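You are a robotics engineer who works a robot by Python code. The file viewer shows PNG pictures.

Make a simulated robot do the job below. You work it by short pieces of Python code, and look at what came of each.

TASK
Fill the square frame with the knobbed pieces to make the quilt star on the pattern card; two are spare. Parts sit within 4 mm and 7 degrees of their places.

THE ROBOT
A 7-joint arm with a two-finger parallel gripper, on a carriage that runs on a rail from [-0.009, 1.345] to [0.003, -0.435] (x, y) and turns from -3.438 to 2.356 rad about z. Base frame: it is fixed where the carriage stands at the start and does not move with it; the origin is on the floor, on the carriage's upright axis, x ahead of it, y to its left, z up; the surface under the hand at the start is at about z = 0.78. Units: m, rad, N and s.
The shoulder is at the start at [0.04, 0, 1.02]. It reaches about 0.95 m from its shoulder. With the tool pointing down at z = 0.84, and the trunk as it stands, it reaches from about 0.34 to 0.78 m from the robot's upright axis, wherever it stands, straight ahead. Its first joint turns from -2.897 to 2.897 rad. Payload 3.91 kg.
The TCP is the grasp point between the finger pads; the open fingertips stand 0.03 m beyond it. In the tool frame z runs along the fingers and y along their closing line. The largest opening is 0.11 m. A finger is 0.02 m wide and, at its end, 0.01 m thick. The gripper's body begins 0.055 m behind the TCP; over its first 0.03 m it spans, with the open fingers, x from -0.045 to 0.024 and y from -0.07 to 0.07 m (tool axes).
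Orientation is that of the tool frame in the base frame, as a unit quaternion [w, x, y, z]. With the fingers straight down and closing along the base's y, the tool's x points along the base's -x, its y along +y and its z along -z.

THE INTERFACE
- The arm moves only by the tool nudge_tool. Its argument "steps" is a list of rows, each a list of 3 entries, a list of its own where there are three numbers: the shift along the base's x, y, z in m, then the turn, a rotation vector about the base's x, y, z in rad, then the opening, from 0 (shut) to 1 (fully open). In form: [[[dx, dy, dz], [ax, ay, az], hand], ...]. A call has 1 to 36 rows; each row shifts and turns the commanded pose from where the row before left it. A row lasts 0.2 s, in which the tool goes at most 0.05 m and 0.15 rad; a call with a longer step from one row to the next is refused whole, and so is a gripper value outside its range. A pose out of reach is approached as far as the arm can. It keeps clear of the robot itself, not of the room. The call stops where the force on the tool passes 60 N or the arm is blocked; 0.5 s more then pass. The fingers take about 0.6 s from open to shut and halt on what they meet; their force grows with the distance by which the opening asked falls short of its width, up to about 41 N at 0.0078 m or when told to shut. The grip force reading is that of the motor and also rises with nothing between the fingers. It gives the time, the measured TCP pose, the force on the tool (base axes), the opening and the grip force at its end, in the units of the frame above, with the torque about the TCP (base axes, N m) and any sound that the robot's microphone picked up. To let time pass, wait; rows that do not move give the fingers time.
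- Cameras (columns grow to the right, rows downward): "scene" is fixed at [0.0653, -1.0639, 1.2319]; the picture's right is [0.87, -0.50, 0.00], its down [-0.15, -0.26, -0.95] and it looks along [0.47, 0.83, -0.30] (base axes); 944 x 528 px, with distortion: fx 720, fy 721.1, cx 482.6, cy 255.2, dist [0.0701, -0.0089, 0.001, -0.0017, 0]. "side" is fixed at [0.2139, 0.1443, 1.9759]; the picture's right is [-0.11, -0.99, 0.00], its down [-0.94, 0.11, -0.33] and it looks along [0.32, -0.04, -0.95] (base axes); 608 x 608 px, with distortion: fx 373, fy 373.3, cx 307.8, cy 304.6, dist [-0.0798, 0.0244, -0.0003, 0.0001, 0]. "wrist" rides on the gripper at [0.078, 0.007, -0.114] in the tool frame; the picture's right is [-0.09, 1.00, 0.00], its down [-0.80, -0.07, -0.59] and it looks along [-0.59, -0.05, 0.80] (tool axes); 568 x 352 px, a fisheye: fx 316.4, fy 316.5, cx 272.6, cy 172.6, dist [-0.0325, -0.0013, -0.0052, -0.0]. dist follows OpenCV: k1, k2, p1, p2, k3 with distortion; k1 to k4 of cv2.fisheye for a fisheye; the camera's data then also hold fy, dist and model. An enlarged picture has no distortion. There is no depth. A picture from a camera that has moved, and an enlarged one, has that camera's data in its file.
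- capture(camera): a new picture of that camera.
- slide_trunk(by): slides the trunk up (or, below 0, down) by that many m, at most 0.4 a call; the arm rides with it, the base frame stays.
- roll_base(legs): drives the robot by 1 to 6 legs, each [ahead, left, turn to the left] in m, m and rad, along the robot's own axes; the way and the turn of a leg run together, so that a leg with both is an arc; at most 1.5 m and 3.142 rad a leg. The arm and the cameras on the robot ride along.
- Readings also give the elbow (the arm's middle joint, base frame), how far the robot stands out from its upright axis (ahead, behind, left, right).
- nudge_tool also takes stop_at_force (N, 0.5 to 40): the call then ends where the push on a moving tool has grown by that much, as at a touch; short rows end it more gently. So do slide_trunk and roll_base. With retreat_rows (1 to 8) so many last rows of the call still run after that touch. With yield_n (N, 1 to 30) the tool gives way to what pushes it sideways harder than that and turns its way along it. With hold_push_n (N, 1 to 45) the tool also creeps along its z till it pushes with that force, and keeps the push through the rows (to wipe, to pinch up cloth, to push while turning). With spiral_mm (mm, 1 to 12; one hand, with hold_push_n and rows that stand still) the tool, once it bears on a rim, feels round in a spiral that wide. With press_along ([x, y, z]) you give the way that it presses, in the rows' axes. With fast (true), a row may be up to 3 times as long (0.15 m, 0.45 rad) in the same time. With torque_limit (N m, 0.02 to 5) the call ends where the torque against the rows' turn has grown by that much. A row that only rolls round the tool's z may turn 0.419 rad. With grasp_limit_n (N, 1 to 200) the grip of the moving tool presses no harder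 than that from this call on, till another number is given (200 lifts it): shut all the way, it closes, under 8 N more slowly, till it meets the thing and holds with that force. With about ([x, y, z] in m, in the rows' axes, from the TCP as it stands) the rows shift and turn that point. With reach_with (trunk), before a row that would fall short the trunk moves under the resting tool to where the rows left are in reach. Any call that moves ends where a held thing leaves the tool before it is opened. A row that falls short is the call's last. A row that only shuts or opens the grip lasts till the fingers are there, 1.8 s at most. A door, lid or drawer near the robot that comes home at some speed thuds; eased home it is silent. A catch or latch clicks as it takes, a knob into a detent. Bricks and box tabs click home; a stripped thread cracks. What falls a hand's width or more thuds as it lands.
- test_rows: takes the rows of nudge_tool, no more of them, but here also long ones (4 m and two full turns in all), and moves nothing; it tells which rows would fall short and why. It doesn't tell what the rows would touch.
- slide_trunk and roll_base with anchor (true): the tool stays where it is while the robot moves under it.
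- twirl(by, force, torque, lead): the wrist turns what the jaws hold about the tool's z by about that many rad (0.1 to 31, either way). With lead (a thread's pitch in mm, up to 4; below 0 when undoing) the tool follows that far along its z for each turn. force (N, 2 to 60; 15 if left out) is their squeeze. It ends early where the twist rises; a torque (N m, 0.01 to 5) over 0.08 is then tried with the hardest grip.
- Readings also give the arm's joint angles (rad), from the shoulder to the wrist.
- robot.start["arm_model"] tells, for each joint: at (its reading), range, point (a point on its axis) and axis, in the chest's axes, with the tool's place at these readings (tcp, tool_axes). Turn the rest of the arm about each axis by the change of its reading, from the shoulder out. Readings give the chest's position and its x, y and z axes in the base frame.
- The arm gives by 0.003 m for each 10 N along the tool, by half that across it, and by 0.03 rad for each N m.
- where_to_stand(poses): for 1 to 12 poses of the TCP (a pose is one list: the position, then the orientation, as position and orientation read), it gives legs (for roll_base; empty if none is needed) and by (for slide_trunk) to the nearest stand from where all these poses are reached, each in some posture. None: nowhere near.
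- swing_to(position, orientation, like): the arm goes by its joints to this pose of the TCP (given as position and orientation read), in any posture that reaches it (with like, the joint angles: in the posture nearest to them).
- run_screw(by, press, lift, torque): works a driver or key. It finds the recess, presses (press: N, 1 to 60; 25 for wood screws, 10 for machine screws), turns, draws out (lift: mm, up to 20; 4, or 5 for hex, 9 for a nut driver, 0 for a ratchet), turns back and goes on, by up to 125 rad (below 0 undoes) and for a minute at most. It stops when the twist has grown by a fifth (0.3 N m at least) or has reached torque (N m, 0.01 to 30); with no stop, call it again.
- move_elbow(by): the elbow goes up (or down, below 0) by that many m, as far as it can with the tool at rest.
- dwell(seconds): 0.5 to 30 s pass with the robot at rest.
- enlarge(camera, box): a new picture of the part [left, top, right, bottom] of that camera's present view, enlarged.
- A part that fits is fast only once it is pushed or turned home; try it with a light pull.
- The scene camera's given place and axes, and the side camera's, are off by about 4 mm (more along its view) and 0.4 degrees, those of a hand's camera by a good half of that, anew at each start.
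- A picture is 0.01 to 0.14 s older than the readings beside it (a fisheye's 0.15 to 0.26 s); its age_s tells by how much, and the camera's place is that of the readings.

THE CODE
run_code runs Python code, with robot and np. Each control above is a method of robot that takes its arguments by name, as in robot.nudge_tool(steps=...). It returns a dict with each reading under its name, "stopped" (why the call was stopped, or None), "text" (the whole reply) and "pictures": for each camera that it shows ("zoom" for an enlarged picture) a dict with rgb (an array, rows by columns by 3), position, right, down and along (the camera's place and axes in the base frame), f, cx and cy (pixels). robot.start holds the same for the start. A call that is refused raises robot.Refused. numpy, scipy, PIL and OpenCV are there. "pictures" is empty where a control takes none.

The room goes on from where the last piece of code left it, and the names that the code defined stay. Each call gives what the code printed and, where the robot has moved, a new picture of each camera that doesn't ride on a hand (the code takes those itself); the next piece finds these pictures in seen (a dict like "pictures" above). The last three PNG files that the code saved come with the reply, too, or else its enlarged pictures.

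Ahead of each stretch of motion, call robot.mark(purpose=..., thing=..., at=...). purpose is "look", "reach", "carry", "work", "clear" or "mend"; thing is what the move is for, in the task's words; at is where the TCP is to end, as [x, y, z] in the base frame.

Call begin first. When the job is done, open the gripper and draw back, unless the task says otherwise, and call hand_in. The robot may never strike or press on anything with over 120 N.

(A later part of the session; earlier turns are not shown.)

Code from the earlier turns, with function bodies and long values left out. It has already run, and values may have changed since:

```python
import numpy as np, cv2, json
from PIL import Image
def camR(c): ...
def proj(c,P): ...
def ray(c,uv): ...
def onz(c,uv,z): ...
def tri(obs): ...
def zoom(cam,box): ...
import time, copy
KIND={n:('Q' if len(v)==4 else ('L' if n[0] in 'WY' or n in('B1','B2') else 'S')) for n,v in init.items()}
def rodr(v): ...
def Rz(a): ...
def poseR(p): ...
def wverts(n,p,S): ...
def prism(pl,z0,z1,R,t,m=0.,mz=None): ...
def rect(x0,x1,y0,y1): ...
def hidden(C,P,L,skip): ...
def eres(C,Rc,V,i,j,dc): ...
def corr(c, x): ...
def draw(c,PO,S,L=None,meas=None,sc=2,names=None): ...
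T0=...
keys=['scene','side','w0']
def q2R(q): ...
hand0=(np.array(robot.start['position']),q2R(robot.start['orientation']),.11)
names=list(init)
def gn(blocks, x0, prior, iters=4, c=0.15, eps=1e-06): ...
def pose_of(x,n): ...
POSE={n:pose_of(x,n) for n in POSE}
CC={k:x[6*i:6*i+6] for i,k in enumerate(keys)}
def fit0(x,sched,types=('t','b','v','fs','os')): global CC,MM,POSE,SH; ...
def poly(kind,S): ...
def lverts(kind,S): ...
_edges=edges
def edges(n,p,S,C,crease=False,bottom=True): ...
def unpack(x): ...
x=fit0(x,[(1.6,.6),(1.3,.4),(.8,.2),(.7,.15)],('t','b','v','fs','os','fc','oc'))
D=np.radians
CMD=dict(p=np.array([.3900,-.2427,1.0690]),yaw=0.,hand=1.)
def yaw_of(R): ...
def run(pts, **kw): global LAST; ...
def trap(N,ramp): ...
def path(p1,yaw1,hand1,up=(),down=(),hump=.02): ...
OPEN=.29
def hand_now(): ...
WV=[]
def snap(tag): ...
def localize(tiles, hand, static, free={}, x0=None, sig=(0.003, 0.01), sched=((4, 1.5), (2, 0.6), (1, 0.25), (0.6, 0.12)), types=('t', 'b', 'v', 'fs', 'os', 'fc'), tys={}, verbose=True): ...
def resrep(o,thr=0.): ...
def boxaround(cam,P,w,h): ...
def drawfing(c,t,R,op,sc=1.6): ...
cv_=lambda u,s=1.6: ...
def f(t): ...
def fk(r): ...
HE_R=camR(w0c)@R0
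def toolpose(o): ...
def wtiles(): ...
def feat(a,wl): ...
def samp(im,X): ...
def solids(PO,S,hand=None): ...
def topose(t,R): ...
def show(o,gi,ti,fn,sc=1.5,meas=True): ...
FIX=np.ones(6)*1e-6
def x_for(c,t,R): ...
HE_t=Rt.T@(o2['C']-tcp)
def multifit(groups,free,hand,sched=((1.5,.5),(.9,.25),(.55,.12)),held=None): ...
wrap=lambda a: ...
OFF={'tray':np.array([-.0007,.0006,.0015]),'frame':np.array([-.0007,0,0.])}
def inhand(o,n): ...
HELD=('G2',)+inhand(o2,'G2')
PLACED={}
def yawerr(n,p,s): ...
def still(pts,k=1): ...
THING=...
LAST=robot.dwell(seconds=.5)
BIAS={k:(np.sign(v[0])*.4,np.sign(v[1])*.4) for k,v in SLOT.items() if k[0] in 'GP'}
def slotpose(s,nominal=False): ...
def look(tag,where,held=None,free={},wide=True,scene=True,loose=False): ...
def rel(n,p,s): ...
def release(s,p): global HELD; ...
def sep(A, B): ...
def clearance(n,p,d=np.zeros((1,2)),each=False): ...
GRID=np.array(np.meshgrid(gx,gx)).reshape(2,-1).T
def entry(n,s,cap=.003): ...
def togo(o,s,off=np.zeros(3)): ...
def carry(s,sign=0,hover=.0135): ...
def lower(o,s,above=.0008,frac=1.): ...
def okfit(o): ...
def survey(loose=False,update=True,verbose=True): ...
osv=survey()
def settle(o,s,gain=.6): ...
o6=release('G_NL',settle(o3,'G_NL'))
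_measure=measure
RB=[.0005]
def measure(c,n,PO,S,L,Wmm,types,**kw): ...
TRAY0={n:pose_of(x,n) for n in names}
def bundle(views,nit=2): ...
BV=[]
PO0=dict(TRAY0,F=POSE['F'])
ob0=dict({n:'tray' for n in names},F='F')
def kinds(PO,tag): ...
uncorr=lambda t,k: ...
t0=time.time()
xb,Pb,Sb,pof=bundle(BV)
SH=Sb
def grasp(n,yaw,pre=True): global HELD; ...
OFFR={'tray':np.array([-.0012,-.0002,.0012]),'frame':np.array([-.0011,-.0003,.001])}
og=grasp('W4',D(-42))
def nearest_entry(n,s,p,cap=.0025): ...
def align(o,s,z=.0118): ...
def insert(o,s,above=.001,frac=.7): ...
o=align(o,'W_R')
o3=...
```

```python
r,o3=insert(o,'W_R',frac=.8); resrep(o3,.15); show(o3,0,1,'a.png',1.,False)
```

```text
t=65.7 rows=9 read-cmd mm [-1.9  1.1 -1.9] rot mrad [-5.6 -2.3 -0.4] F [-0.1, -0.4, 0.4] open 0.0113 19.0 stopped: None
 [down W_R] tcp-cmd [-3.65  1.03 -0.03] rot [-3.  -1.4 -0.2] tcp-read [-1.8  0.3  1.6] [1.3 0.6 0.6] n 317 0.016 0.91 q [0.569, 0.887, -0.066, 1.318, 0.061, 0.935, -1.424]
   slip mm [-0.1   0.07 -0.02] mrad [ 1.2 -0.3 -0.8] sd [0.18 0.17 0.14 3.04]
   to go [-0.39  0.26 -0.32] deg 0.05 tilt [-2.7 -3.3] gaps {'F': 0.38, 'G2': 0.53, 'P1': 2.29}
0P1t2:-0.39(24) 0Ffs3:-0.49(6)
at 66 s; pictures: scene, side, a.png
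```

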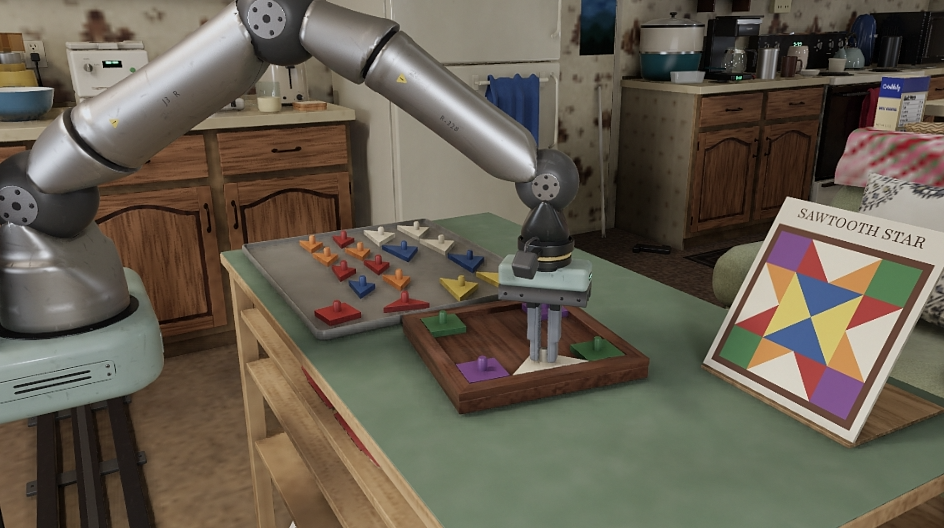

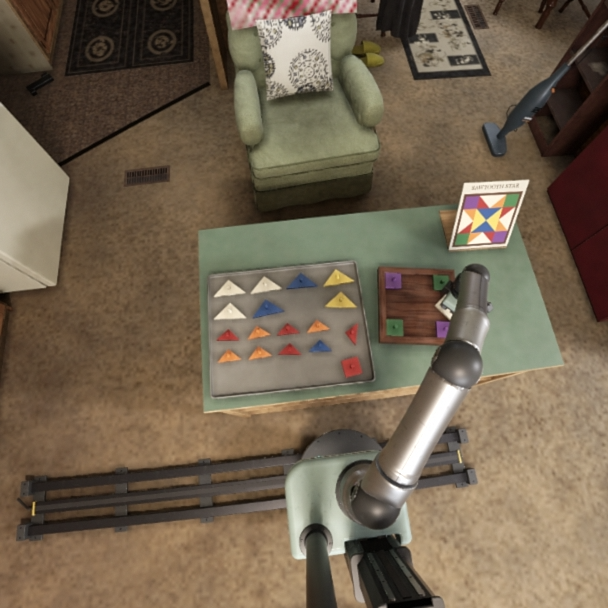

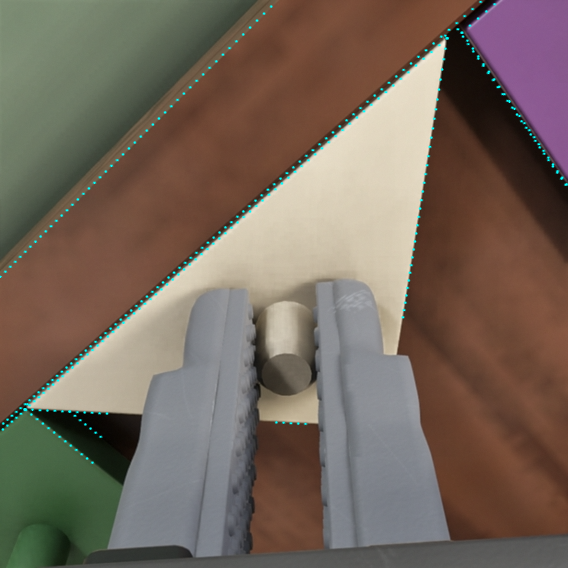

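```python
def snap(tag):
    full=robot.capture(camera='wrist')['pictures']['wrist']
    v=dict(tag=tag,tiles=wtiles()+[full],hand=hand_now(),cmd=dict(CMD),full=full); WV.append(v); return v
def place(o,s):
    n=HELD[0]; assert okfit(o),'fit'
    en,c=entry(n,s)
    if c>.0027: return lower(o,s,frac=.85,above=.001)
    for k in range(2):
        if clearance(n,o['PO'][n])[0]>min(c-.00055,.0013): break
        o=align(o,s); assert okfit(o),'fit'
    assert clearance(n,o['PO'][n])[0]>min(c-.00065,.001),'no room'
    return insert(o,s,frac=.8)
def okfit(o): return o['inl']>.8 and o['hsd'][:3].max()<.0003
o6=release('W_R',settle(o3,'W_R'))
og=grasp('W3',CMD['yaw']); resrep(og,.15); assert og['inl']>.8
osv=survey()
o=carry('W_L'); resrep(o,.15)
r,o3=place(o,'W_L'); resrep(o3,.15); show(o3,0,1,'a.png',1.,False)
```

```text
t=66.3 rows=1 read-cmd mm [-1.9  1.1 -1.9] rot mrad [-5.6 -2.3 -0.4] F [0.2, -0.2, -0.6] open 0.0321 0.0 stopped: None
 [let go W_R] tcp-cmd [-3.56  1.01  0.13] rot [-2.6 -0.8 -0.5] tcp-read [-1.7  0.3  1.8] [1.6 1.2 0.3] n 584 0.077 0.74 q [0.569, 0.887, -0.066, 1.318, 0.061, 0.935, -1.424]
   PLACED W4 W_R off nominal XYZ mm, deg, tilt mrad [ 0.52 -0.6  -0.11 -0.12  0.11 -2.95]
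t=71.4 rows=23 read-cmd mm [-2.6  2.2  0.1] rot mrad [-2.9 -3.4 -0.4] F [0.1, 0.2, 0.1] open 0.0321 0.0 stopped: None
t=72.6 rows=1 read-cmd mm [-2.5  2.  -0. ] rot mrad [-2.9 -3.4 -0.4] F [-0.5, 0.5, -0.6] open 0.0115 17.3 stopped: None
 [grip W3] tcp-cmd [-3.56  1.55  1.51] rot [-2.1 -0.7  0.4] tcp-read [-1.3 -0.2  1. ] [-0.1  1.7  0.1] n 806 0.045 0.93 q [-0.56, 1.045, -0.024, 1.033, 0.021, 1.063, -0.241]
   moved [-1.2  1.4 -0.   2.7  0.6  0.2] in tool [ 0.41  0.03 34.63]

 survey n 2022 0.038 0.96 frame moved [ 0.07 -0.   -0.1 ]
    G2 G_FR [-0.35 -0.54 -0.   -0.39] change [ 0.02 -0.05  0.85]
    P2 P_FL [ 0.77 -0.08  0.   -0.28] change [ 0.01 -0.06 -0.19]
    P1 P_NR [-0.75  0.44 -0.   -0.25] change [-0.38  0.04 -3.85]
    G1 G_NL [-0.15  0.5   0.   -0.02] change [-0.13  0.06  1.06]
    W4 W_R [ 0.58 -0.71 -0.   -0.01] change [ 0.04 -0.11  1.92]
   entry [ 0.1 -1.8  0. ] clear 1.96 yaw -50.6
t=77.1 rows=22 read-cmd mm [-2.5  0.8 -0.2] rot mrad [ 0.1 -4.5  5.1] F [-0.2, 0.3, 0.0] open 0.0114 19.5 stopped: None
 [hover W_L] tcp-cmd [-3.85  0.83  1.03] rot [ 0.1 -5.5  5.9] tcp-read [-1.4  0.1  1.3] [ 0.6 -2.1  1.7] n 1135 0.124 0.64 q [0.056, 0.773, -0.405, 1.571, 0.368, 0.871, 0.283]
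   slip mm [-2.94 -0.34 -0.23] mrad [0.2 0.9 0.9] sd [0.12 0.06 0.09 1.1 ]
   to go [ -0.55   1.15 -13.87] deg -0.28 tilt [ 1.3 -7.4] gaps {'F': 3.16, 'P2': 1.28, 'G1': 2.65}
0Y1b4:-0.18(58) 0W3t2:0.17(69) 0W3t0:0.68(8) 0P1b4:0.40(24) 0G1b4:0.17(70) 0G1t2:-0.15(23) 0G1t3:-0.39(48) 0Ffs1:-0.18(135) 0Ffc2:-0.47(108) 1W3t1:-0.66(32)
Traceback (most recent call last):
  File "code32", line 19, in <module>
    r,o3=place(o,'W_L'); resrep(o3,.15); show(o3,0,1,'a.png',1.,False)
         ~~~~~^^^^^^^^^
  File "code32", line 6, in place
    n=HELD[0]; assert okfit(o),'fit'
                      ~~~~~^^^
AssertionError: fit
at 77 s; pictures: scene, side, 242_zoom.png, 243_zoom.png, 244_zoom.png
```

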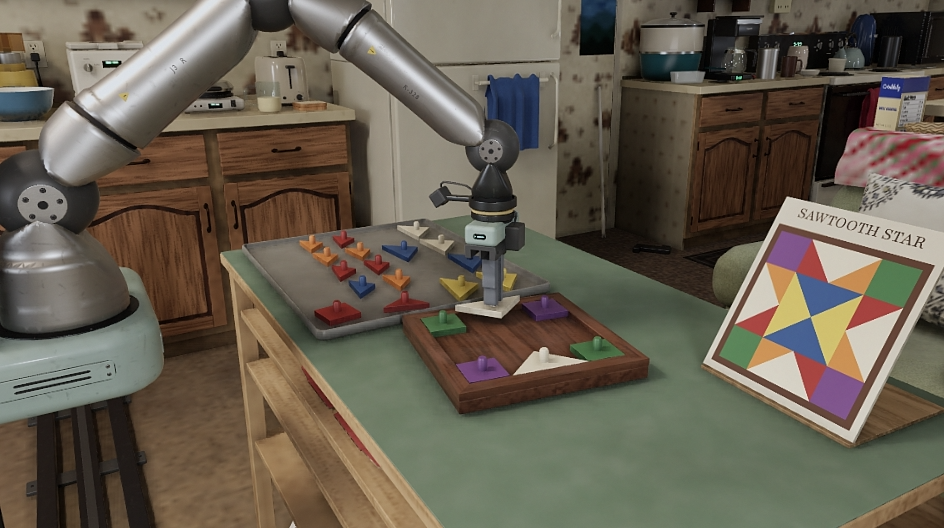

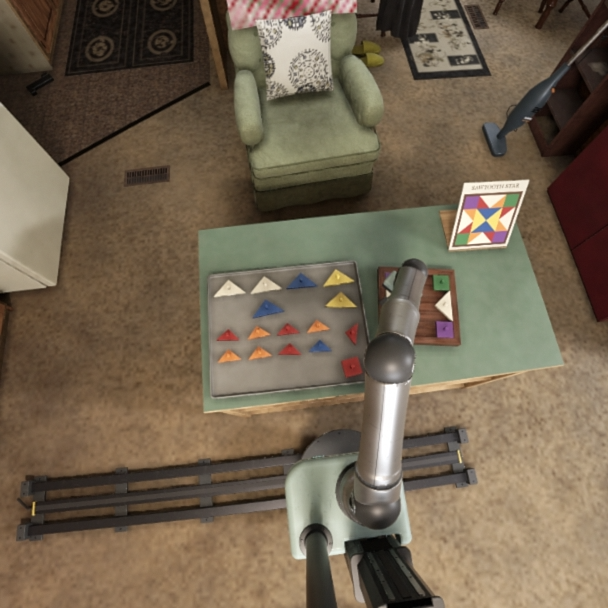

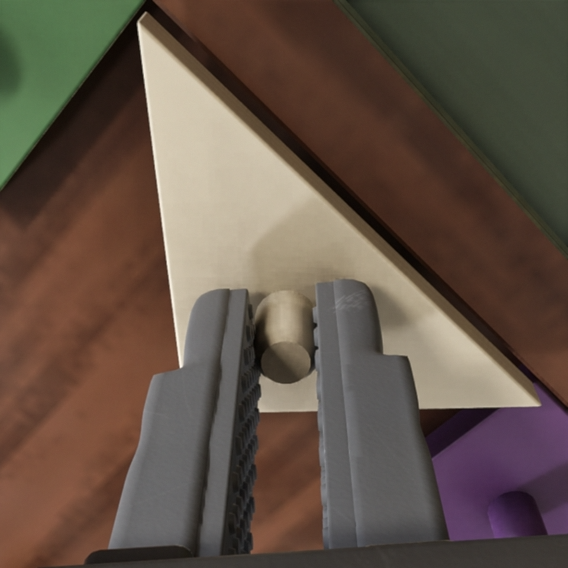

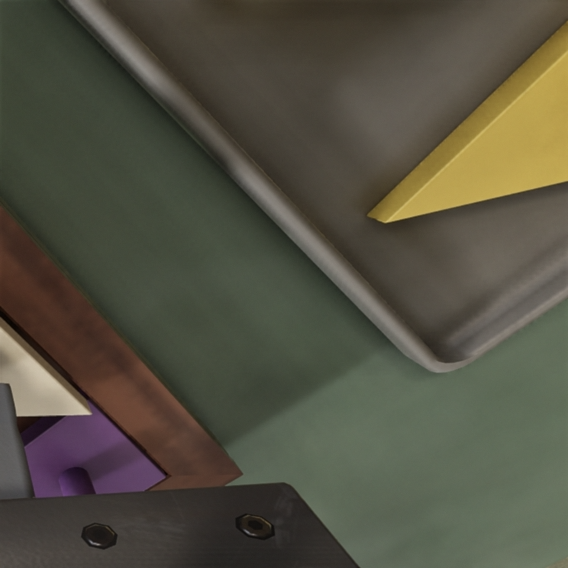

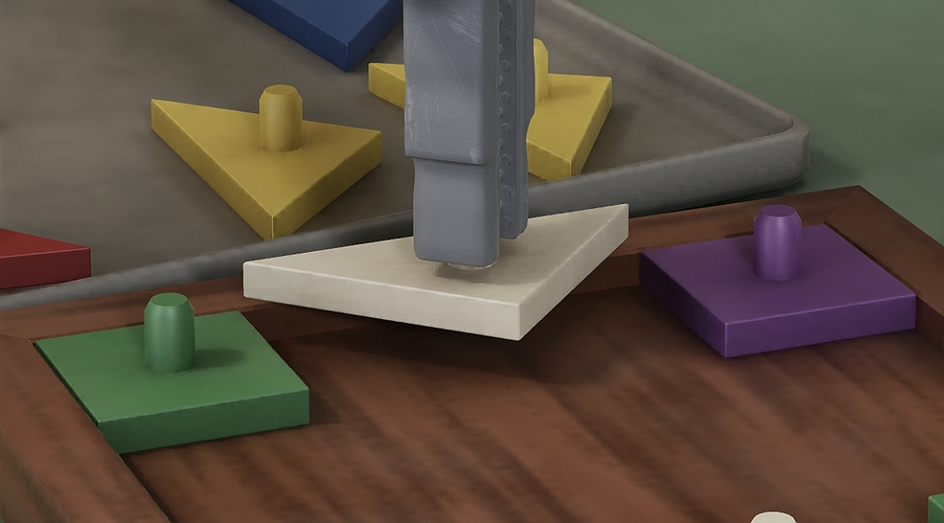

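```python
HELDW=[.6]
_measure2=measure
def measure(c,n,PO,S,L,Wmm,types,**kw):
    if HELD is not None and n==HELD[0] and np.linalg.norm(c['position']-PO[n][:3])<.25: Wmm=min(Wmm,HELDW[0])
    return _measure2(c,n,PO,S,L,Wmm,types,**kw)
o=look('hover W_L','frame',HELD); togo(o,'W_L',entry('W3','W_L')[0]); resrep(o)
def strip(o_,gi,ti,k,w=.005):
    # rectified strip across inner edge k of the frame, at wall-top height
    c=corr(o_['groups'][gi]['tiles'][ti],o_['X'][6*gi:6*gi+6]); F=POSE['F']; a=np.linspace(-w,w,101); b=np.linspace(-.112,.112,900)
    A,B=np.meshgrid(a,b,indexing='ij'); P=np.c_[SH['fi']+A.ravel(),B.ravel(),-SH['cz']*np.ones(A.size)]@Rz(F[3]+k*np.pi/2).T+F[:3]
    uv=proj(c,P).reshape(*A.shape,2).astype(np.float32); im=cv2.remap(c['rgb'],uv[...,0],uv[...,1],cv2.INTER_CUBIC); im=(255*(im/255.)**.6).astype(np.uint8); im[50,::10]=(0,255,255); return im
iw=[i for i,v in enumerate(WV) if v['tag']=='hover W_R'][0]
Image.fromarray(np.concatenate([strip(WV[17]['loc'],0,1,2),strip(WV[17]['loc'],0,2,2),strip(WV[21]['loc'],0,0,2),strip(WV[iw]['loc'],0,2,2),strip(o,0,0,2),strip(osv,0,0,2),strip(WV[iw]['loc'],0,1,3),strip(o,0,1,1)])).save('a.png')
show(o,0,0,'b.png',1.3); show(o,0,1,'c.png',1.3)
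```

```text
[hover W_L] tcp-cmd [-3.76  0.73  0.94] rot [ 0.6 -4.3  5.7] tcp-read [-1.3 -0.   1.2] [ 1.1 -0.9  1.4] n 1198 0.103 0.72 q [0.056, 0.773, -0.405, 1.571, 0.368, 0.871, 0.283]
   slip mm [ 0.02  0.03 -0.14] mrad [0.5 1.3 0.5] sd [0.07 0.05 0.05 0.9 ]
   to go [  1.01  -1.29 -13.67] deg -0.3 tilt [ 1.9 -5.8] gaps {'F': 0.98, 'P2': 3.23, 'G1': 0.71}
0Y1b4:-0.22(58) 0Y1t2:-0.06(59) 0Y1t0:0.25(16) 0W3b4:-0.02(125) 0W3t2:-0.05(72) 0W3t0:-0.09(35) 0P1b4:0.40(25) 0P1b5:-0.00(45) 0P1t2:0.07(48) 0P1t3:0.08(12) 0G1b4:0.12(67) 0G1t2:-0.12(23) 0G1t3:-0.43(48) 0Ffs1:-0.14(135) 0Ffc2:-0.46(108) 0Fos6:-0.05(179) 0Fos7:-0.02(40) 1W3b3:-0.05(35) 1W3t1:0.02(31) 1W3b5:0.05(35)
at 77 s; pictures: a.png, b.png, c.png
```

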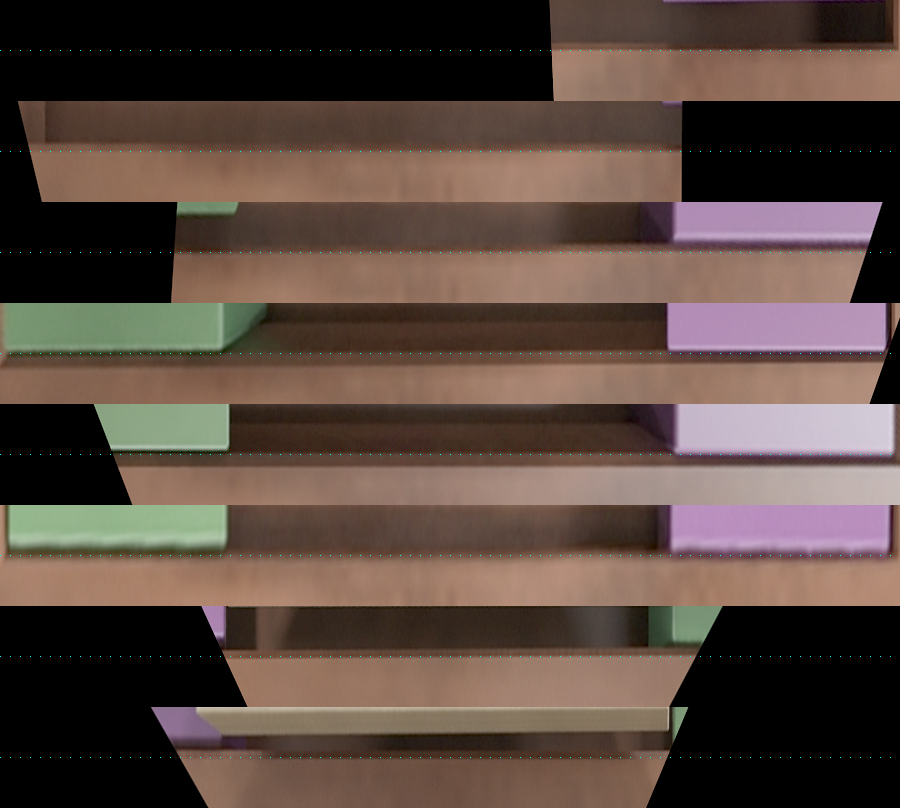

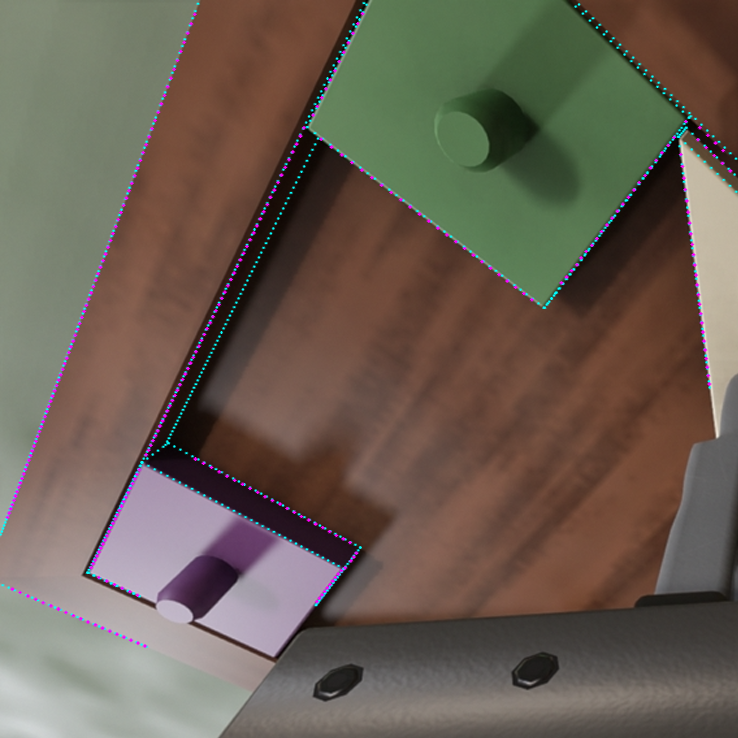

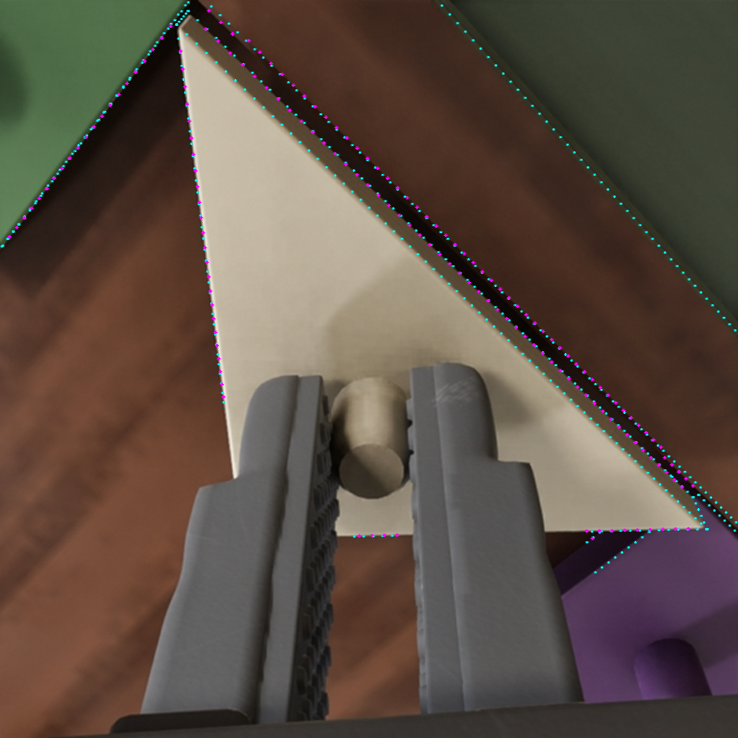

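```python
def edges(n,p,S,C,crease=False,bottom=True):
    if n!='F': return _edges(n,p,S,C,crease,bottom)
    V=wverts(n,p,S); E=[]
    for i in range(4):
        j=(i+1)%4; e=V[j]-V[i]; o=np.array([e[1],-e[0],0]); o/=np.linalg.norm(o)
        a=o@(C-V[i]); hz=C[2]-V[i][2]
        if i==2 or (a>0 and hz/a<=1.0): E.append((12+i,12+j,'fs'))
        elif a<0: E.append((i,j,'fc'))
        elif i!=3: E.append((i,j,'fs'))
        E.append((4+i,4+j,'oc' if o@(C-V[4+i])>0 else 'os'))
    return V,E
SV=[osv]
def allviews(i0=8):
    BV=[]; PO0=dict(TRAY0,F=POSE['F']); ob0=dict({n:'tray' for n in names},F='F')
    for k in keys: BV.append(dict(cam=k,x=CC[k],tiles=T0[k],objs=ob0,PO=PO0,hand=hand0))
    for i,v in enumerate(WV):
        if i<i0 or 'loc' not in v or v['tag']=='down G_FR' or v.get('bad'): continue
        o_=v['loc']; ob={}
        for n,p in o_['PO'].items():
            flat=abs(p[4:]).max()==0
            ob[n]='F' if n=='F' else 'tray' if flat and p[2]<.8 else 'placed' if (flat or v['tag'].startswith('let go')) else 'h%d'%i
        BV.append(dict(cam=f'w{i}_',x=o_['x'],tiles=o_['groups'][0]['tiles'],objs=ob,PO=o_['PO'],hand=o_['hand']))
        if 'scene' in v: BV.append(dict(cam='scene',tiles=[v['scene']],objs={n:k for n,k in ob.items() if k not in('tray','F')},PO=o_['PO'],hand=o_['hand']))
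    for s_ in SV:
        for g,k in zip(s_['groups'],('side','scene')): BV.append(dict(cam=k,tiles=[uncorr(t,k) for t in g['tiles']],objs={n:'F' if n=='F' else 'placed' for n in g['objs']},PO=s_['PO'],hand=s_['hand']))
    return BV
WV[-2]['bad']=True
t0=time.time(); xb,Pb,Sb,pof=bundle(allviews(),3); print(time.time()-t0)
for n,s in PLACED.items(): print(n,rel(n,pof(xb,n,'placed'),s),rel(n,POSE[n],s))
print(xb[Pb['scene']]-CC['scene'],xb[Pb['side']]-CC['side'])
def adopt():
    global SH
    SH=Sb; CC['scene']=xb[Pb['scene']]; CC['side']=xb[Pb['side']]
    for n in names:
        TRAY0[n]=pof(xb,n,'tray'); POSE[n]=pof(xb,n,'placed') if n in PLACED else TRAY0[n].copy()
adopt()
o=look('hover W_L','frame',HELD); togo(o,'W_L',entry('W3','W_L')[0]); resrep(o); show(o,0,1,'a.png',1.)
```

```text
{'q': 54.11, 'HS': 37.83, 'HL': 54.03, 'h': 9.79, 'fi': 110.46, 'fo': 131.98, 'cz': 1.08, 'cw': 0.9, 'fd': 9.84} 0.7971474717206116 0.031338883818341705
{'q': 54.11, 'HS': 37.83, 'HL': 54.03, 'h': 9.79, 'fi': 110.47, 'fo': 131.98, 'cz': 1.09, 'cw': 0.9, 'fd': 9.84} 0.7971478865162837 0.031155276030496924
{'q': 54.11, 'HS': 37.83, 'HL': 54.03, 'h': 9.79, 'fi': 110.47, 'fo': 131.98, 'cz': 1.09, 'cw': 0.9, 'fd': 9.84} 0.7971465727529501 0.03135898030884815
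scene.bLh:-0.01±0.02 scene.bLt:0.01±0.04 scene.bQh:-0.00±0.02 scene.bQp:0.04±0.05 scene.bQt:-0.02±0.06 scene.bSt:-0.00±0.03 scene.fc0:-0.02±0.03 scene.fc1:-0.01±0.01 scene.fs14:0.10±0.07 scene.fs15:-0.06±0.02 scene.oc6:-0.03±0.03 scene.oc7:-0.01±0.04 scene.os4:-0.01±0.02 scene.os5:0.02±0.02 scene.tLh:0.01±0.02 scene.tLp:0.01±0.02 scene.tLt:0.02±0.02 scene.tQh:0.01±0.03 scene.tQp:0.02±0.03 scene.tQt:-0.02±0.03 scene.tSt:-0.00±0.03 side.bLp:-0.12±0.01 side.bLt:0.01±0.06 side.bQp:-0.05±0.03 side.bQt:0.28±0.04 side.bSt:0.01±0.06 side.fc0:0.08±0.03 side.fc3:0.00±0.05 side.fs1:0.03±0.06 side.fs14:0.09±0.07 side.os4:-0.06±0.05 side.os7:0.00±0.02 side.tLp:-0.04±0.04 side.tLt:0.01±0.05 side.tQp:-0.03±0.08 side.tQt:0.08±0.06 side.tSt:-0.02±0.04 w.bLh:-0.00±0.03 w.bLt:-0.00±0.02 w.bQh:0.01±0.01 w.bQp:-0.01±0.04 w.bQt:0.01±0.02 w.bSt:-0.00±0.03 w.fc0:0.01±0.01 w.fc1:-0.00±0.01 w.fc3:0.01±0.02 w.fs1:-0.14±0.04 w.fs14:-0.01±0.02 w.os4:-0.00±0.02 w.os5:0.01±0.02 w.os6:0.01±0.04 w.os7:0.00±0.01 w.tLh:-0.01±0.04 w.tLp:-0.05±0.05 w.tLt:0.00±0.03 w.tQh:-0.01±0.02 w.tQp:-0.00±0.04 w.tQt:0.00±0.02 w.tSt:-0.00±0.02
17.639357328414917
G2 [-0.4  -0.48  0.01 -0.41  0.    0.  ] [-0.35 -0.54  0.   -0.39  0.    0.  ]
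P2 [ 0.67 -0.05  0.01 -0.25  0.    0.  ] [ 0.77 -0.08  0.   -0.28  0.    0.  ]
P1 [-0.73  0.48  0.01 -0.21  0.    0.  ] [-0.75  0.44  0.   -0.25  0.    0.  ]
G1 [-0.27  0.17  0.01 -0.19  0.    0.  ] [-0.15  0.5   0.   -0.02  0.    0.  ]
W4 [ 0.52 -0.71  0.01 -0.03  0.    0.  ] [ 0.58 -0.71  0.   -0.01  0.    0.  ]
[ 0.0001  0.0001  0.0001 -0.0001  0.      0.0001] [-0.0015 -0.0002 -0.0007  0.     -0.0012  0.0001]
 [hover W_L] tcp-cmd [-3.87  0.68  0.87] rot [ 0.1 -5.3  5.9] tcp-read [-1.4 -0.1  1.1] [ 0.6 -2.   1.6] n 1201 0.088 0.78 q [0.056, 0.773, -0.405, 1.571, 0.368, 0.871, 0.283]
   slip mm [ 0.04  0.04 -0.23] mrad [1.2 1.8 0.8] sd [0.07 0.04 0.05 0.89]
   to go [  1.08  -0.84 -13.69] deg -0.29 tilt [ 1.3 -6. ] gaps {'F': 0.94, 'P2': 3.15, 'G1': 0.66}
0Y1b4:-0.18(59) 0Y1t2:-0.06(59) 0Y1t0:0.25(15) 0W3b4:-0.00(128) 0W3t2:-0.03(72) 0W3t0:-0.05(35) 0P1b4:0.41(25) 0P1b5:-0.03(45) 0P1t2:0.08(48) 0P1t3:0.12(12) 0G1b4:0.06(67) 0G1t2:0.03(23) 0G1t3:-0.18(48) 0Ffs1:-0.16(135) 0Ffs14:-0.01(108) 0Fos6:-0.06(178) 0Fos7:-0.02(40) 1W3b3:-0.02(35) 1W3t1:0.01(32) 1W3b5:0.05(35)
at 77 s; pictures: a.png
```

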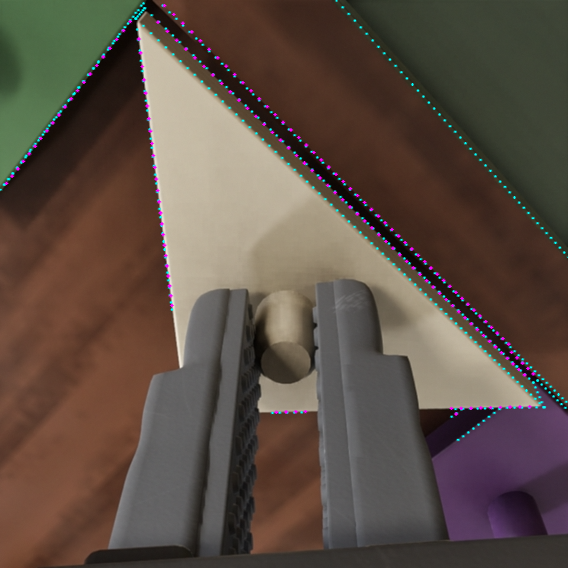

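```python
def okfit(o):
    n=HELD[0]; rr=np.concatenate([v for k,v in o['res'].items() if k[0].endswith(n)])
    return o['inl']>.7 and o['hsd'][:3].max()<.0003 and np.mean(abs(rr)<.25)>.8
r,o3=place(o,'W_L'); resrep(o3,.15); show(o3,0,1,'a.png',1.,False)
```

```text
t=78.3 rows=5 read-cmd mm [-1.8  1.   0. ] rot mrad [ 0.1 -4.5  6.2] F [-0.1, -0.5, -0.1] open 0.0114 19.9 stopped: None
 [aligned W_L] tcp-cmd [-3.69  0.75  0.44] rot [-0.4 -6.   7.1] tcp-read [-2.1 -0.3  0.7] [ 0.4 -1.3  1.7] n 1094 0.084 0.85 q [0.058, 0.78, -0.403, 1.564, 0.37, 0.869, 0.283]
   slip mm [-0.01  0.02 -0.05] mrad [0.7 1.1 0.2] sd [0.07 0.04 0.05 0.88]
   to go [ -0.22  -0.05 -11.43] deg -0.28 tilt [ 1.2 -5.3] gaps {'F': 1.52, 'P2': 1.74, 'G1': 2.07}
t=80.3 rows=9 read-cmd mm [-2.   1.4 -0.4] rot mrad [ 0.1 -4.5  6.2] F [0.0, 0.0, 0.0] open 0.0114 19.7 stopped: None
 [down W_L] tcp-cmd [-4.27  1.22  1.47] rot [-1.2 -5.9  6.3] tcp-read [-2.5 -0.5  1.4] [-0.7 -1.4 -0.9] n 902 0.083 0.81 q [0.059, 0.792, -0.396, 1.571, 0.375, 0.85, 0.279]
   slip mm [-0.31 -0.03  0.2 ] mrad [ 1.7 -0.5 -0.8] sd [0.1  0.07 0.05 1.91]
   to go [ 0.34  0.09 -1.83] deg -0.29 tilt [-1.  -4.2] gaps {'F': 0.4, 'P2': 2.61, 'G1': 1.2}
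0P1b4:0.68(4) 0Ffs1:-0.32(6)
at 80 s; pictures: scene, side, a.png
```

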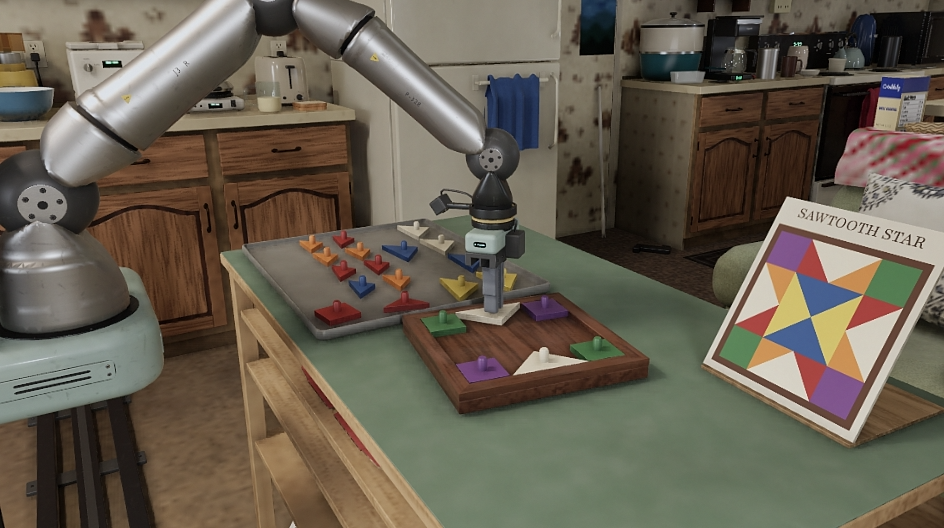

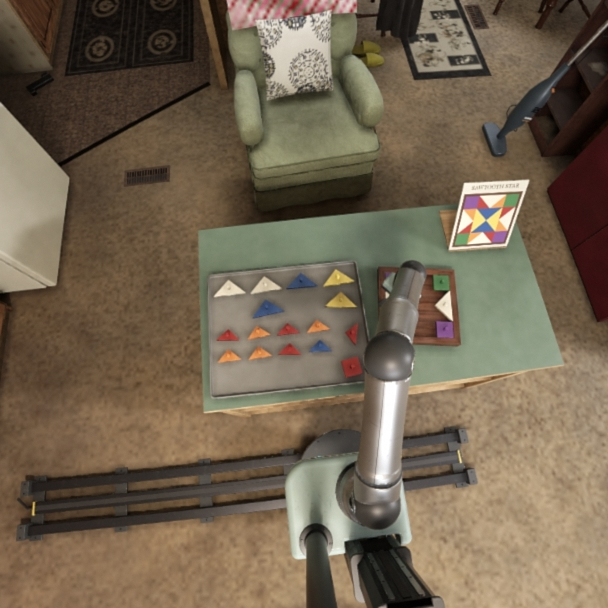

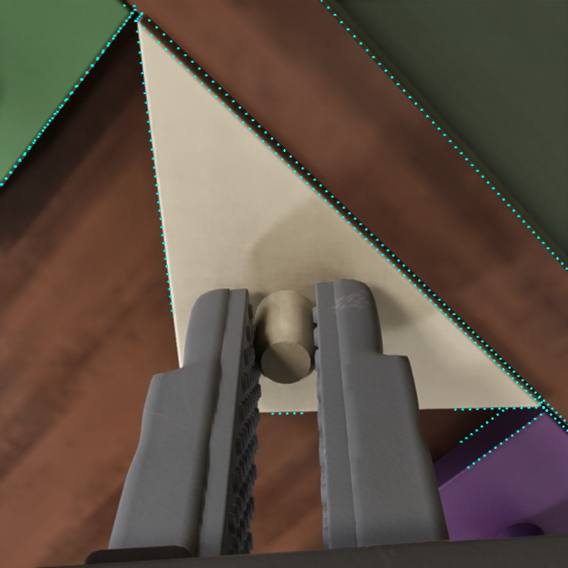

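```python
def settle(o,s,gain=.7):
    n=HELD[0]; p=o['PO'][n].copy(); d=slotpose(s)[:3]-p[:3]; assert d[2]>-.003 and np.linalg.norm(d[:2])<.003
    if d[2]<-.0013 or np.linalg.norm(d[:2])>.0009:
        m=np.r_[d[:2]*gain,min(0,d[2]+.0003)]; run([(CMD['p']+m,CMD['yaw'],0.)],stop_at_force=5); p[:3]+=m
    return p
def place(o,s):
    n=HELD[0]; assert okfit(o),'fit'
    en,c=entry(n,s)
    if c>.0026: return lower(o,s,frac=.9,above=.0005)
    for k in range(2):
        if clearance(n,o['PO'][n])[0]>min(c-.00055,.0013): break
        o=align(o,s); assert okfit(o),'fit'
    assert clearance(n,o['PO'][n])[0]>min(c-.00065,.001),'no room'
    return insert(o,s,frac=.85,above=.0005)
def release(s,p):
    global HELD
    n=HELD[0]; robot.mark(purpose='clear',thing=THING[n[0]],at=[float(a) for a in CMD['p']])
    run([(CMD['p'],CMD['yaw'],OPEN)]); HELD=None
    p=p.copy(); p[2]=slotpose(s)[2]; p[4:]=0; PLACED[n]=s; POSE[n]=p
    o=look('let go '+s,'frame',None,{n:(p,np.array([.0007,.0007,.0005,.01,.01,.01]))}); q=o['PO'][n]
    print('   PLACED',n,s,'off nominal XYZ mm, deg, tilt mrad',rel(n,q,s)); POSE[n]=np.r_[q[:2],p[2],q[3],0,0]; return o
OFF['tray']=np.array([-.0034,.0006,.0009]); OFF['frame']=np.array([-.0035,.0008,.0008])
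o6=release('W_L',settle(o3,'W_L'))
def cycle(n,s,yaw,sign=0,pre=True):
    global og,osv,o,r,o3
    og=grasp(n,yaw,pre); resrep(og,.2); assert og['inl']>.75
    osv=survey(verbose=False); SV.append(osv)
    o=carry(s,sign); resrep(o,.2); show(o,0,1,'a.png',1.)
    r,o3=place(o,s); resrep(o3,.2); show(o3,0,1,'a.png',1.,False); assert r['stopped'] is None
cycle('W2','W_F',D(-90),+1)
```

```text
t=80.9 rows=1 read-cmd mm [-3.3  1.5 -0.2] rot mrad [ 0.1 -4.5  6.2] F [0.8, 0.0, 0.4] open 0.0114 18.8 stopped: None
t=81.5 rows=1 read-cmd mm [-1.7  2.3  0.1] rot mrad [ 2.8 -3.5 -0.1] F [-1.1, 0.2, 0.4] open 0.032 0.0 stopped: None
 [let go W_L] tcp-cmd [-3.93  1.06  0.44] rot [ 0.1 -4.  -1.6] tcp-read [-2.1 -1.1  1.1] [-0.7 -0.5 -0.2] n 778 0.067 0.84 q [0.059, 0.798, -0.396, 1.571, 0.379, 0.846, 0.286]
   PLACED W3 W_L off nominal XYZ mm, deg, tilt mrad [ 0.01  0.18  0.07 -0.06 -1.08  0.91]
t=85.4 rows=18 read-cmd mm [-2.7  1.9 -1. ] rot mrad [-4.2 -1.4  5.7] F [0.3, -0.3, 1.0] open 0.032 0.0 stopped: None
t=86.7 rows=1 read-cmd mm [-2.8  1.9 -1.3] rot mrad [-4.2 -1.4  5.7] F [-0.6, 0.2, 0.4] open 0.011 17.0 stopped: None
 [grip W2] tcp-cmd [-4.22  1.33  0.37] rot [-3.5 -2.4  4.9] tcp-read [-1.5 -0.8  1.7] [ 0.1 -2.  -0.7] n 625 0.113 0.69 q [-0.543, 1.182, -0.532, 0.866, 0.524, 1.201, 1.682]
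   moved [ -1.6  -2.8   0.1 -24.    0.2   0.6] in tool [-3.43 -0.86 33.39]
0W2b3:0.28(41) 0W2t2:0.52(12) 0R4b5:0.56(46) 1W2t0:-0.36(12)
Traceback (most recent call last):
  File "code36", line 31, in <module>
    cycle('W2','W_F',D(-90),+1)
    ~~~~~^^^^^^^^^^^^^^^^^^^^^^
  File "code36", line 27, in cycle
    og=grasp(n,yaw,pre); resrep(og,.2); assert og['inl']>.75
                                               ^^^^^^^^^^^^^
AssertionError
at 87 s; pictures: scene, side, 280_zoom.png, 281_zoom.png, 282_zoom.png
```

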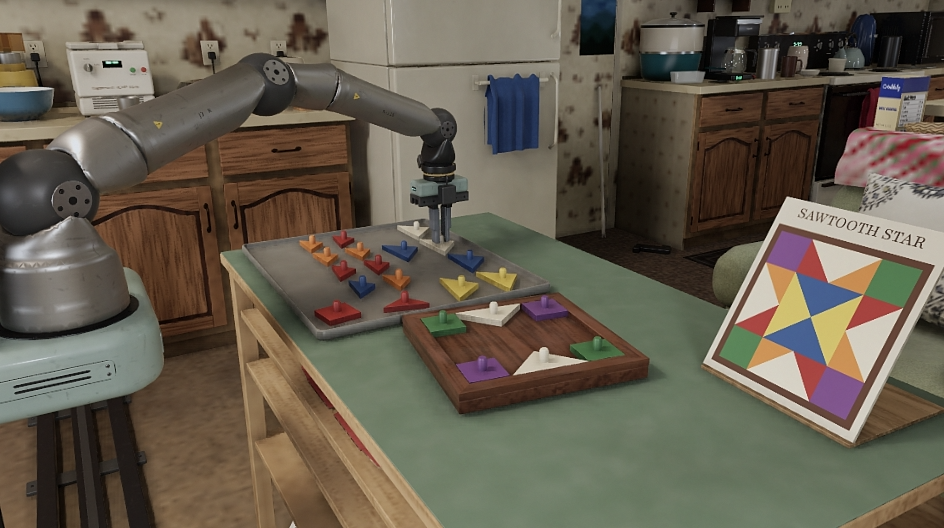

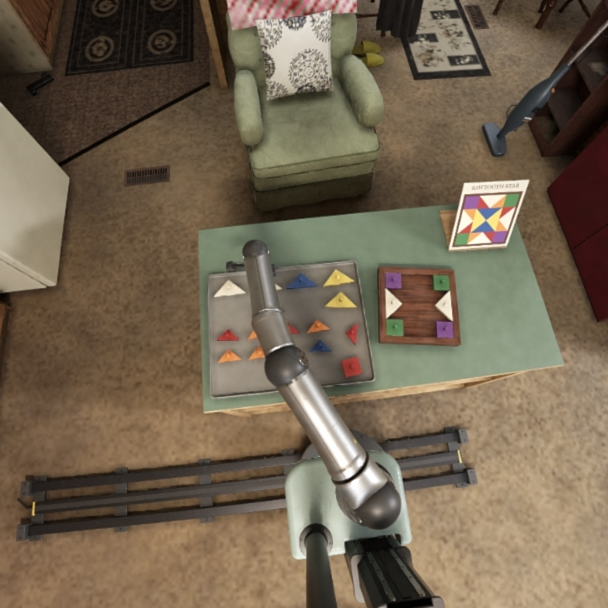

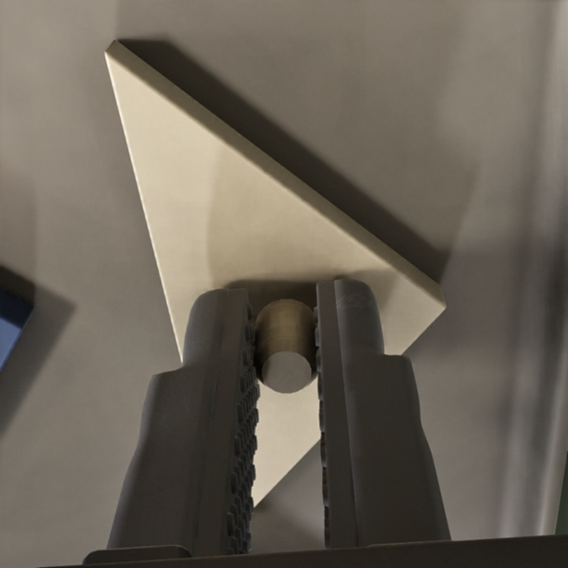

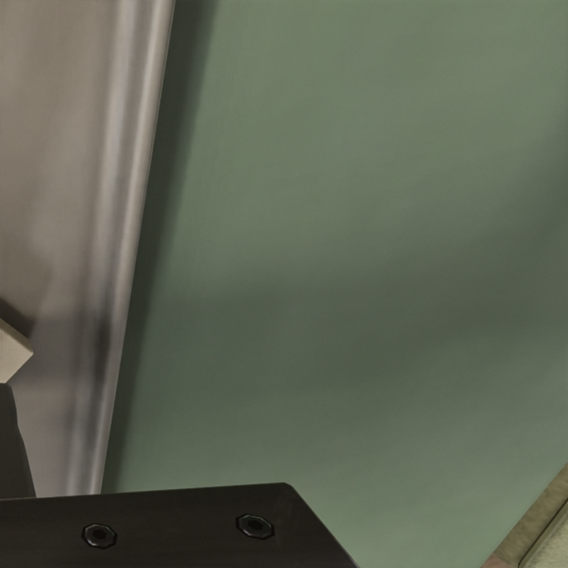

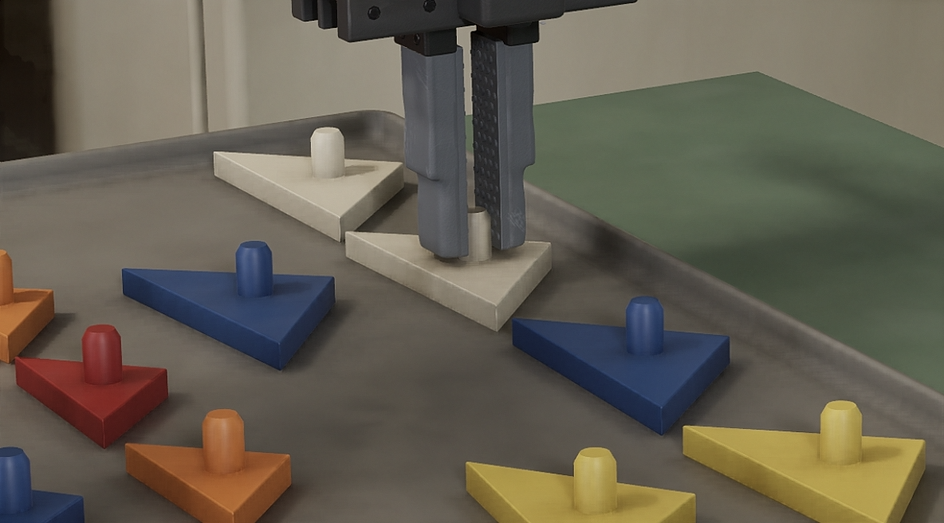

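```python
def gripfit(n):
    global HELD
    p=POSE.pop(n)
    try: o=look('grip '+n,'tray')
    finally: POSE[n]=p
    v=WV[-1]; ay=o['Rt'][:,1]; p=p.copy(); p[:3]+=ay*(ay@(o['t']-p[:3])); p[2]=POSE[n][2]
    v['scene']=zoom('scene',boxaround('scene',o['t']-[0,0,.035],157,88))
    gs=[dict(o['groups'][0],x=o['x'],objs=list(POSE)),dict(tiles=[corr(v['scene'],CC['scene'])],x=np.zeros(6),sig=FIX,objs=[n],w=1.3)]
    h0=o['groups'][0]['tiles'][0]; R=camR(h0).T@HE_R
    o=multifit(gs,{n:(p,np.array([.0007,.0007,.0001,.03,.002,.002]))},(h0['position']-R@HE_t,R,LAST['opening']),((1.1,.4),(.8,.25),(.55,.12))); v['loc']=o
    HELD=(n,)+inhand(o,n); print('   moved',np.round((o['PO'][n]-POSE[n])*1000,1),'in tool',np.round(HELD[1]*1000,2),o['med'],o['inl']); assert abs(HELD[1][1])<.0004; return o
def grasp(n,yaw,pre=True):
    tgt=POSE[n][:3]+[0,0,.034]-OFF['tray']
    robot.mark(purpose='reach',thing=THING[n[0]],at=[float(a) for a in tgt])
    pts=path(tgt,yaw,OPEN,up=(.01,.022) if pre else (),down=(.02,.014,.007,.002),hump=.025 if pre else 0.)
    r=run(pts)
    assert r['stopped'] is None and np.abs(np.array(r['position'])+OFFR['tray']-tgt-OFF['tray']).max()<.0035 and abs(r['force'][2])<3, r['text']
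    r=run([(CMD['p'],yaw,0.)]); assert .009<r['opening']<.013
    return gripfit(n)
WV[-1]['bad']=True; HELD=None
og=gripfit('W2'); resrep(og,.15); show(og,0,1,'b.png',1.); assert og['inl']>.75
def cycle2(s,sign=0):
    global osv,o,r,o3
    osv=survey(verbose=False); SV.append(osv)
    o=carry(s,sign); resrep(o,.2); show(o,0,1,'a.png',1.)
    r,o3=place(o,s); resrep(o3,.2); show(o3,0,1,'a.png',1.,False); assert r['stopped'] is None
cycle2('W_F',+1)
```

```text
[grip W2] tcp-cmd [-4.31  1.19  0.11] rot [-3.4 -1.6  4.6] tcp-read [-1.6 -0.9  1.5] [ 0.2 -1.2 -1.1] n 427 0.081 0.82 q [-0.543, 1.182, -0.532, 0.866, 0.524, 1.201, 1.682]
   moved [-0.8 -0.2  0.1 -0.2 -0.5  0.2] in tool [-0.73 -0.03 33.34] 0.06 0.84
0R4b5:0.58(46)
 survey n 2086 0.033 0.98 frame moved [ 0.07 -0.01 -0.08]
    G1 G_NL [-0.24  0.46  0.   -0.03] change [0.08 0.29 2.81]
   entry [-1.3 -0.3  0. ] clear 1.65 yaw 78.2
t=92.8 rows=30 read-cmd mm [-3.   1.6 -3.1] rot mrad [ 1.3 -1.6  5.7] F [-0.6, -0.1, -0.3] open 0.0109 19.6 stopped: None
 [hover W_F] tcp-cmd [-4.39  2.04 -0.78] rot [ 1.  -0.7  4.1] tcp-read [-1.6  0.2  1.7] [-1.5  1.1 -2.1] n 816 0.094 0.73 q [0.457, 1.011, 0.044, 1.033, -0.038, 1.098, -1.787]
   slip mm [ 0.07 -0.01  0.08] mrad [-0.2 -0.5 -0.5] sd [0.07 0.09 0.09 1.57]
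   to go [  0.87  -1.21 -11.84] deg -0.26 tilt [-1.6 -2.4] gaps {'F': 2.54, 'G2': 2.79, 'P2': 0.52}
0W4t0:-0.39(12) 0Rst2:-0.36(14) 0Rsb7:-0.21(8) 0Ffs14:0.22(80)
t=94.0 rows=5 read-cmd mm [-3.8  2.2 -0.6] rot mrad [ 1.3 -1.6  6.3] F [-0.4, 0.1, -0.5] open 0.0109 19.4 stopped: None
 [aligned W_F] tcp-cmd [-4.69  2.14  0.24] rot [ 0.9 -1.1  5.3] tcp-read [-1.4  0.1  0.8] [-1.6  0.6 -1.5] n 825 0.098 0.71 q [0.459, 1.009, 0.044, 1.033, -0.038, 1.1, -1.789]
   slip mm [-0.   -0.01 -0.01] mrad [-0.2  0.1  0.2] sd [0.07 0.09 0.09 1.58]
   to go [  0.28  -0.1  -12.84] deg -0.29 tilt [-1.7 -2.6] gaps {'F': 2.97, 'G2': 1.81, 'P2': 1.5}
t=96.0 rows=9 read-cmd mm [-2.1  1.   0.4] rot mrad [ 2.8 -0.3  6.3] F [0.0, -0.9, -0.1] open 0.0109 19.5 stopped: None
 [down W_F] tcp-cmd [-4.33  2.41  1.73] rot [0.1 0.2 5.2] tcp-read [-1.8  0.9  1.1] [-2.2  1.2 -0.6] n 741 0.081 0.77 q [0.457, 1.03, 0.044, 1.023, -0.04, 1.089, -1.785]
   slip mm [-0.01  0.02 -0.04] mrad [ 0.5  0.9 -0.3] sd [0.06 0.09 0.09 1.56]
   to go [ 0.11 -0.25 -2.02] deg -0.31 tilt [-3.4 -1.7] gaps {'F': 0.37, 'G2': 2.48, 'P2': 0.83}
0W4t0:-0.43(12) 0P1t1:0.30(24) 0Rsb7:-0.22(8)
at 96 s; pictures: scene, side, b.png, a.png
```

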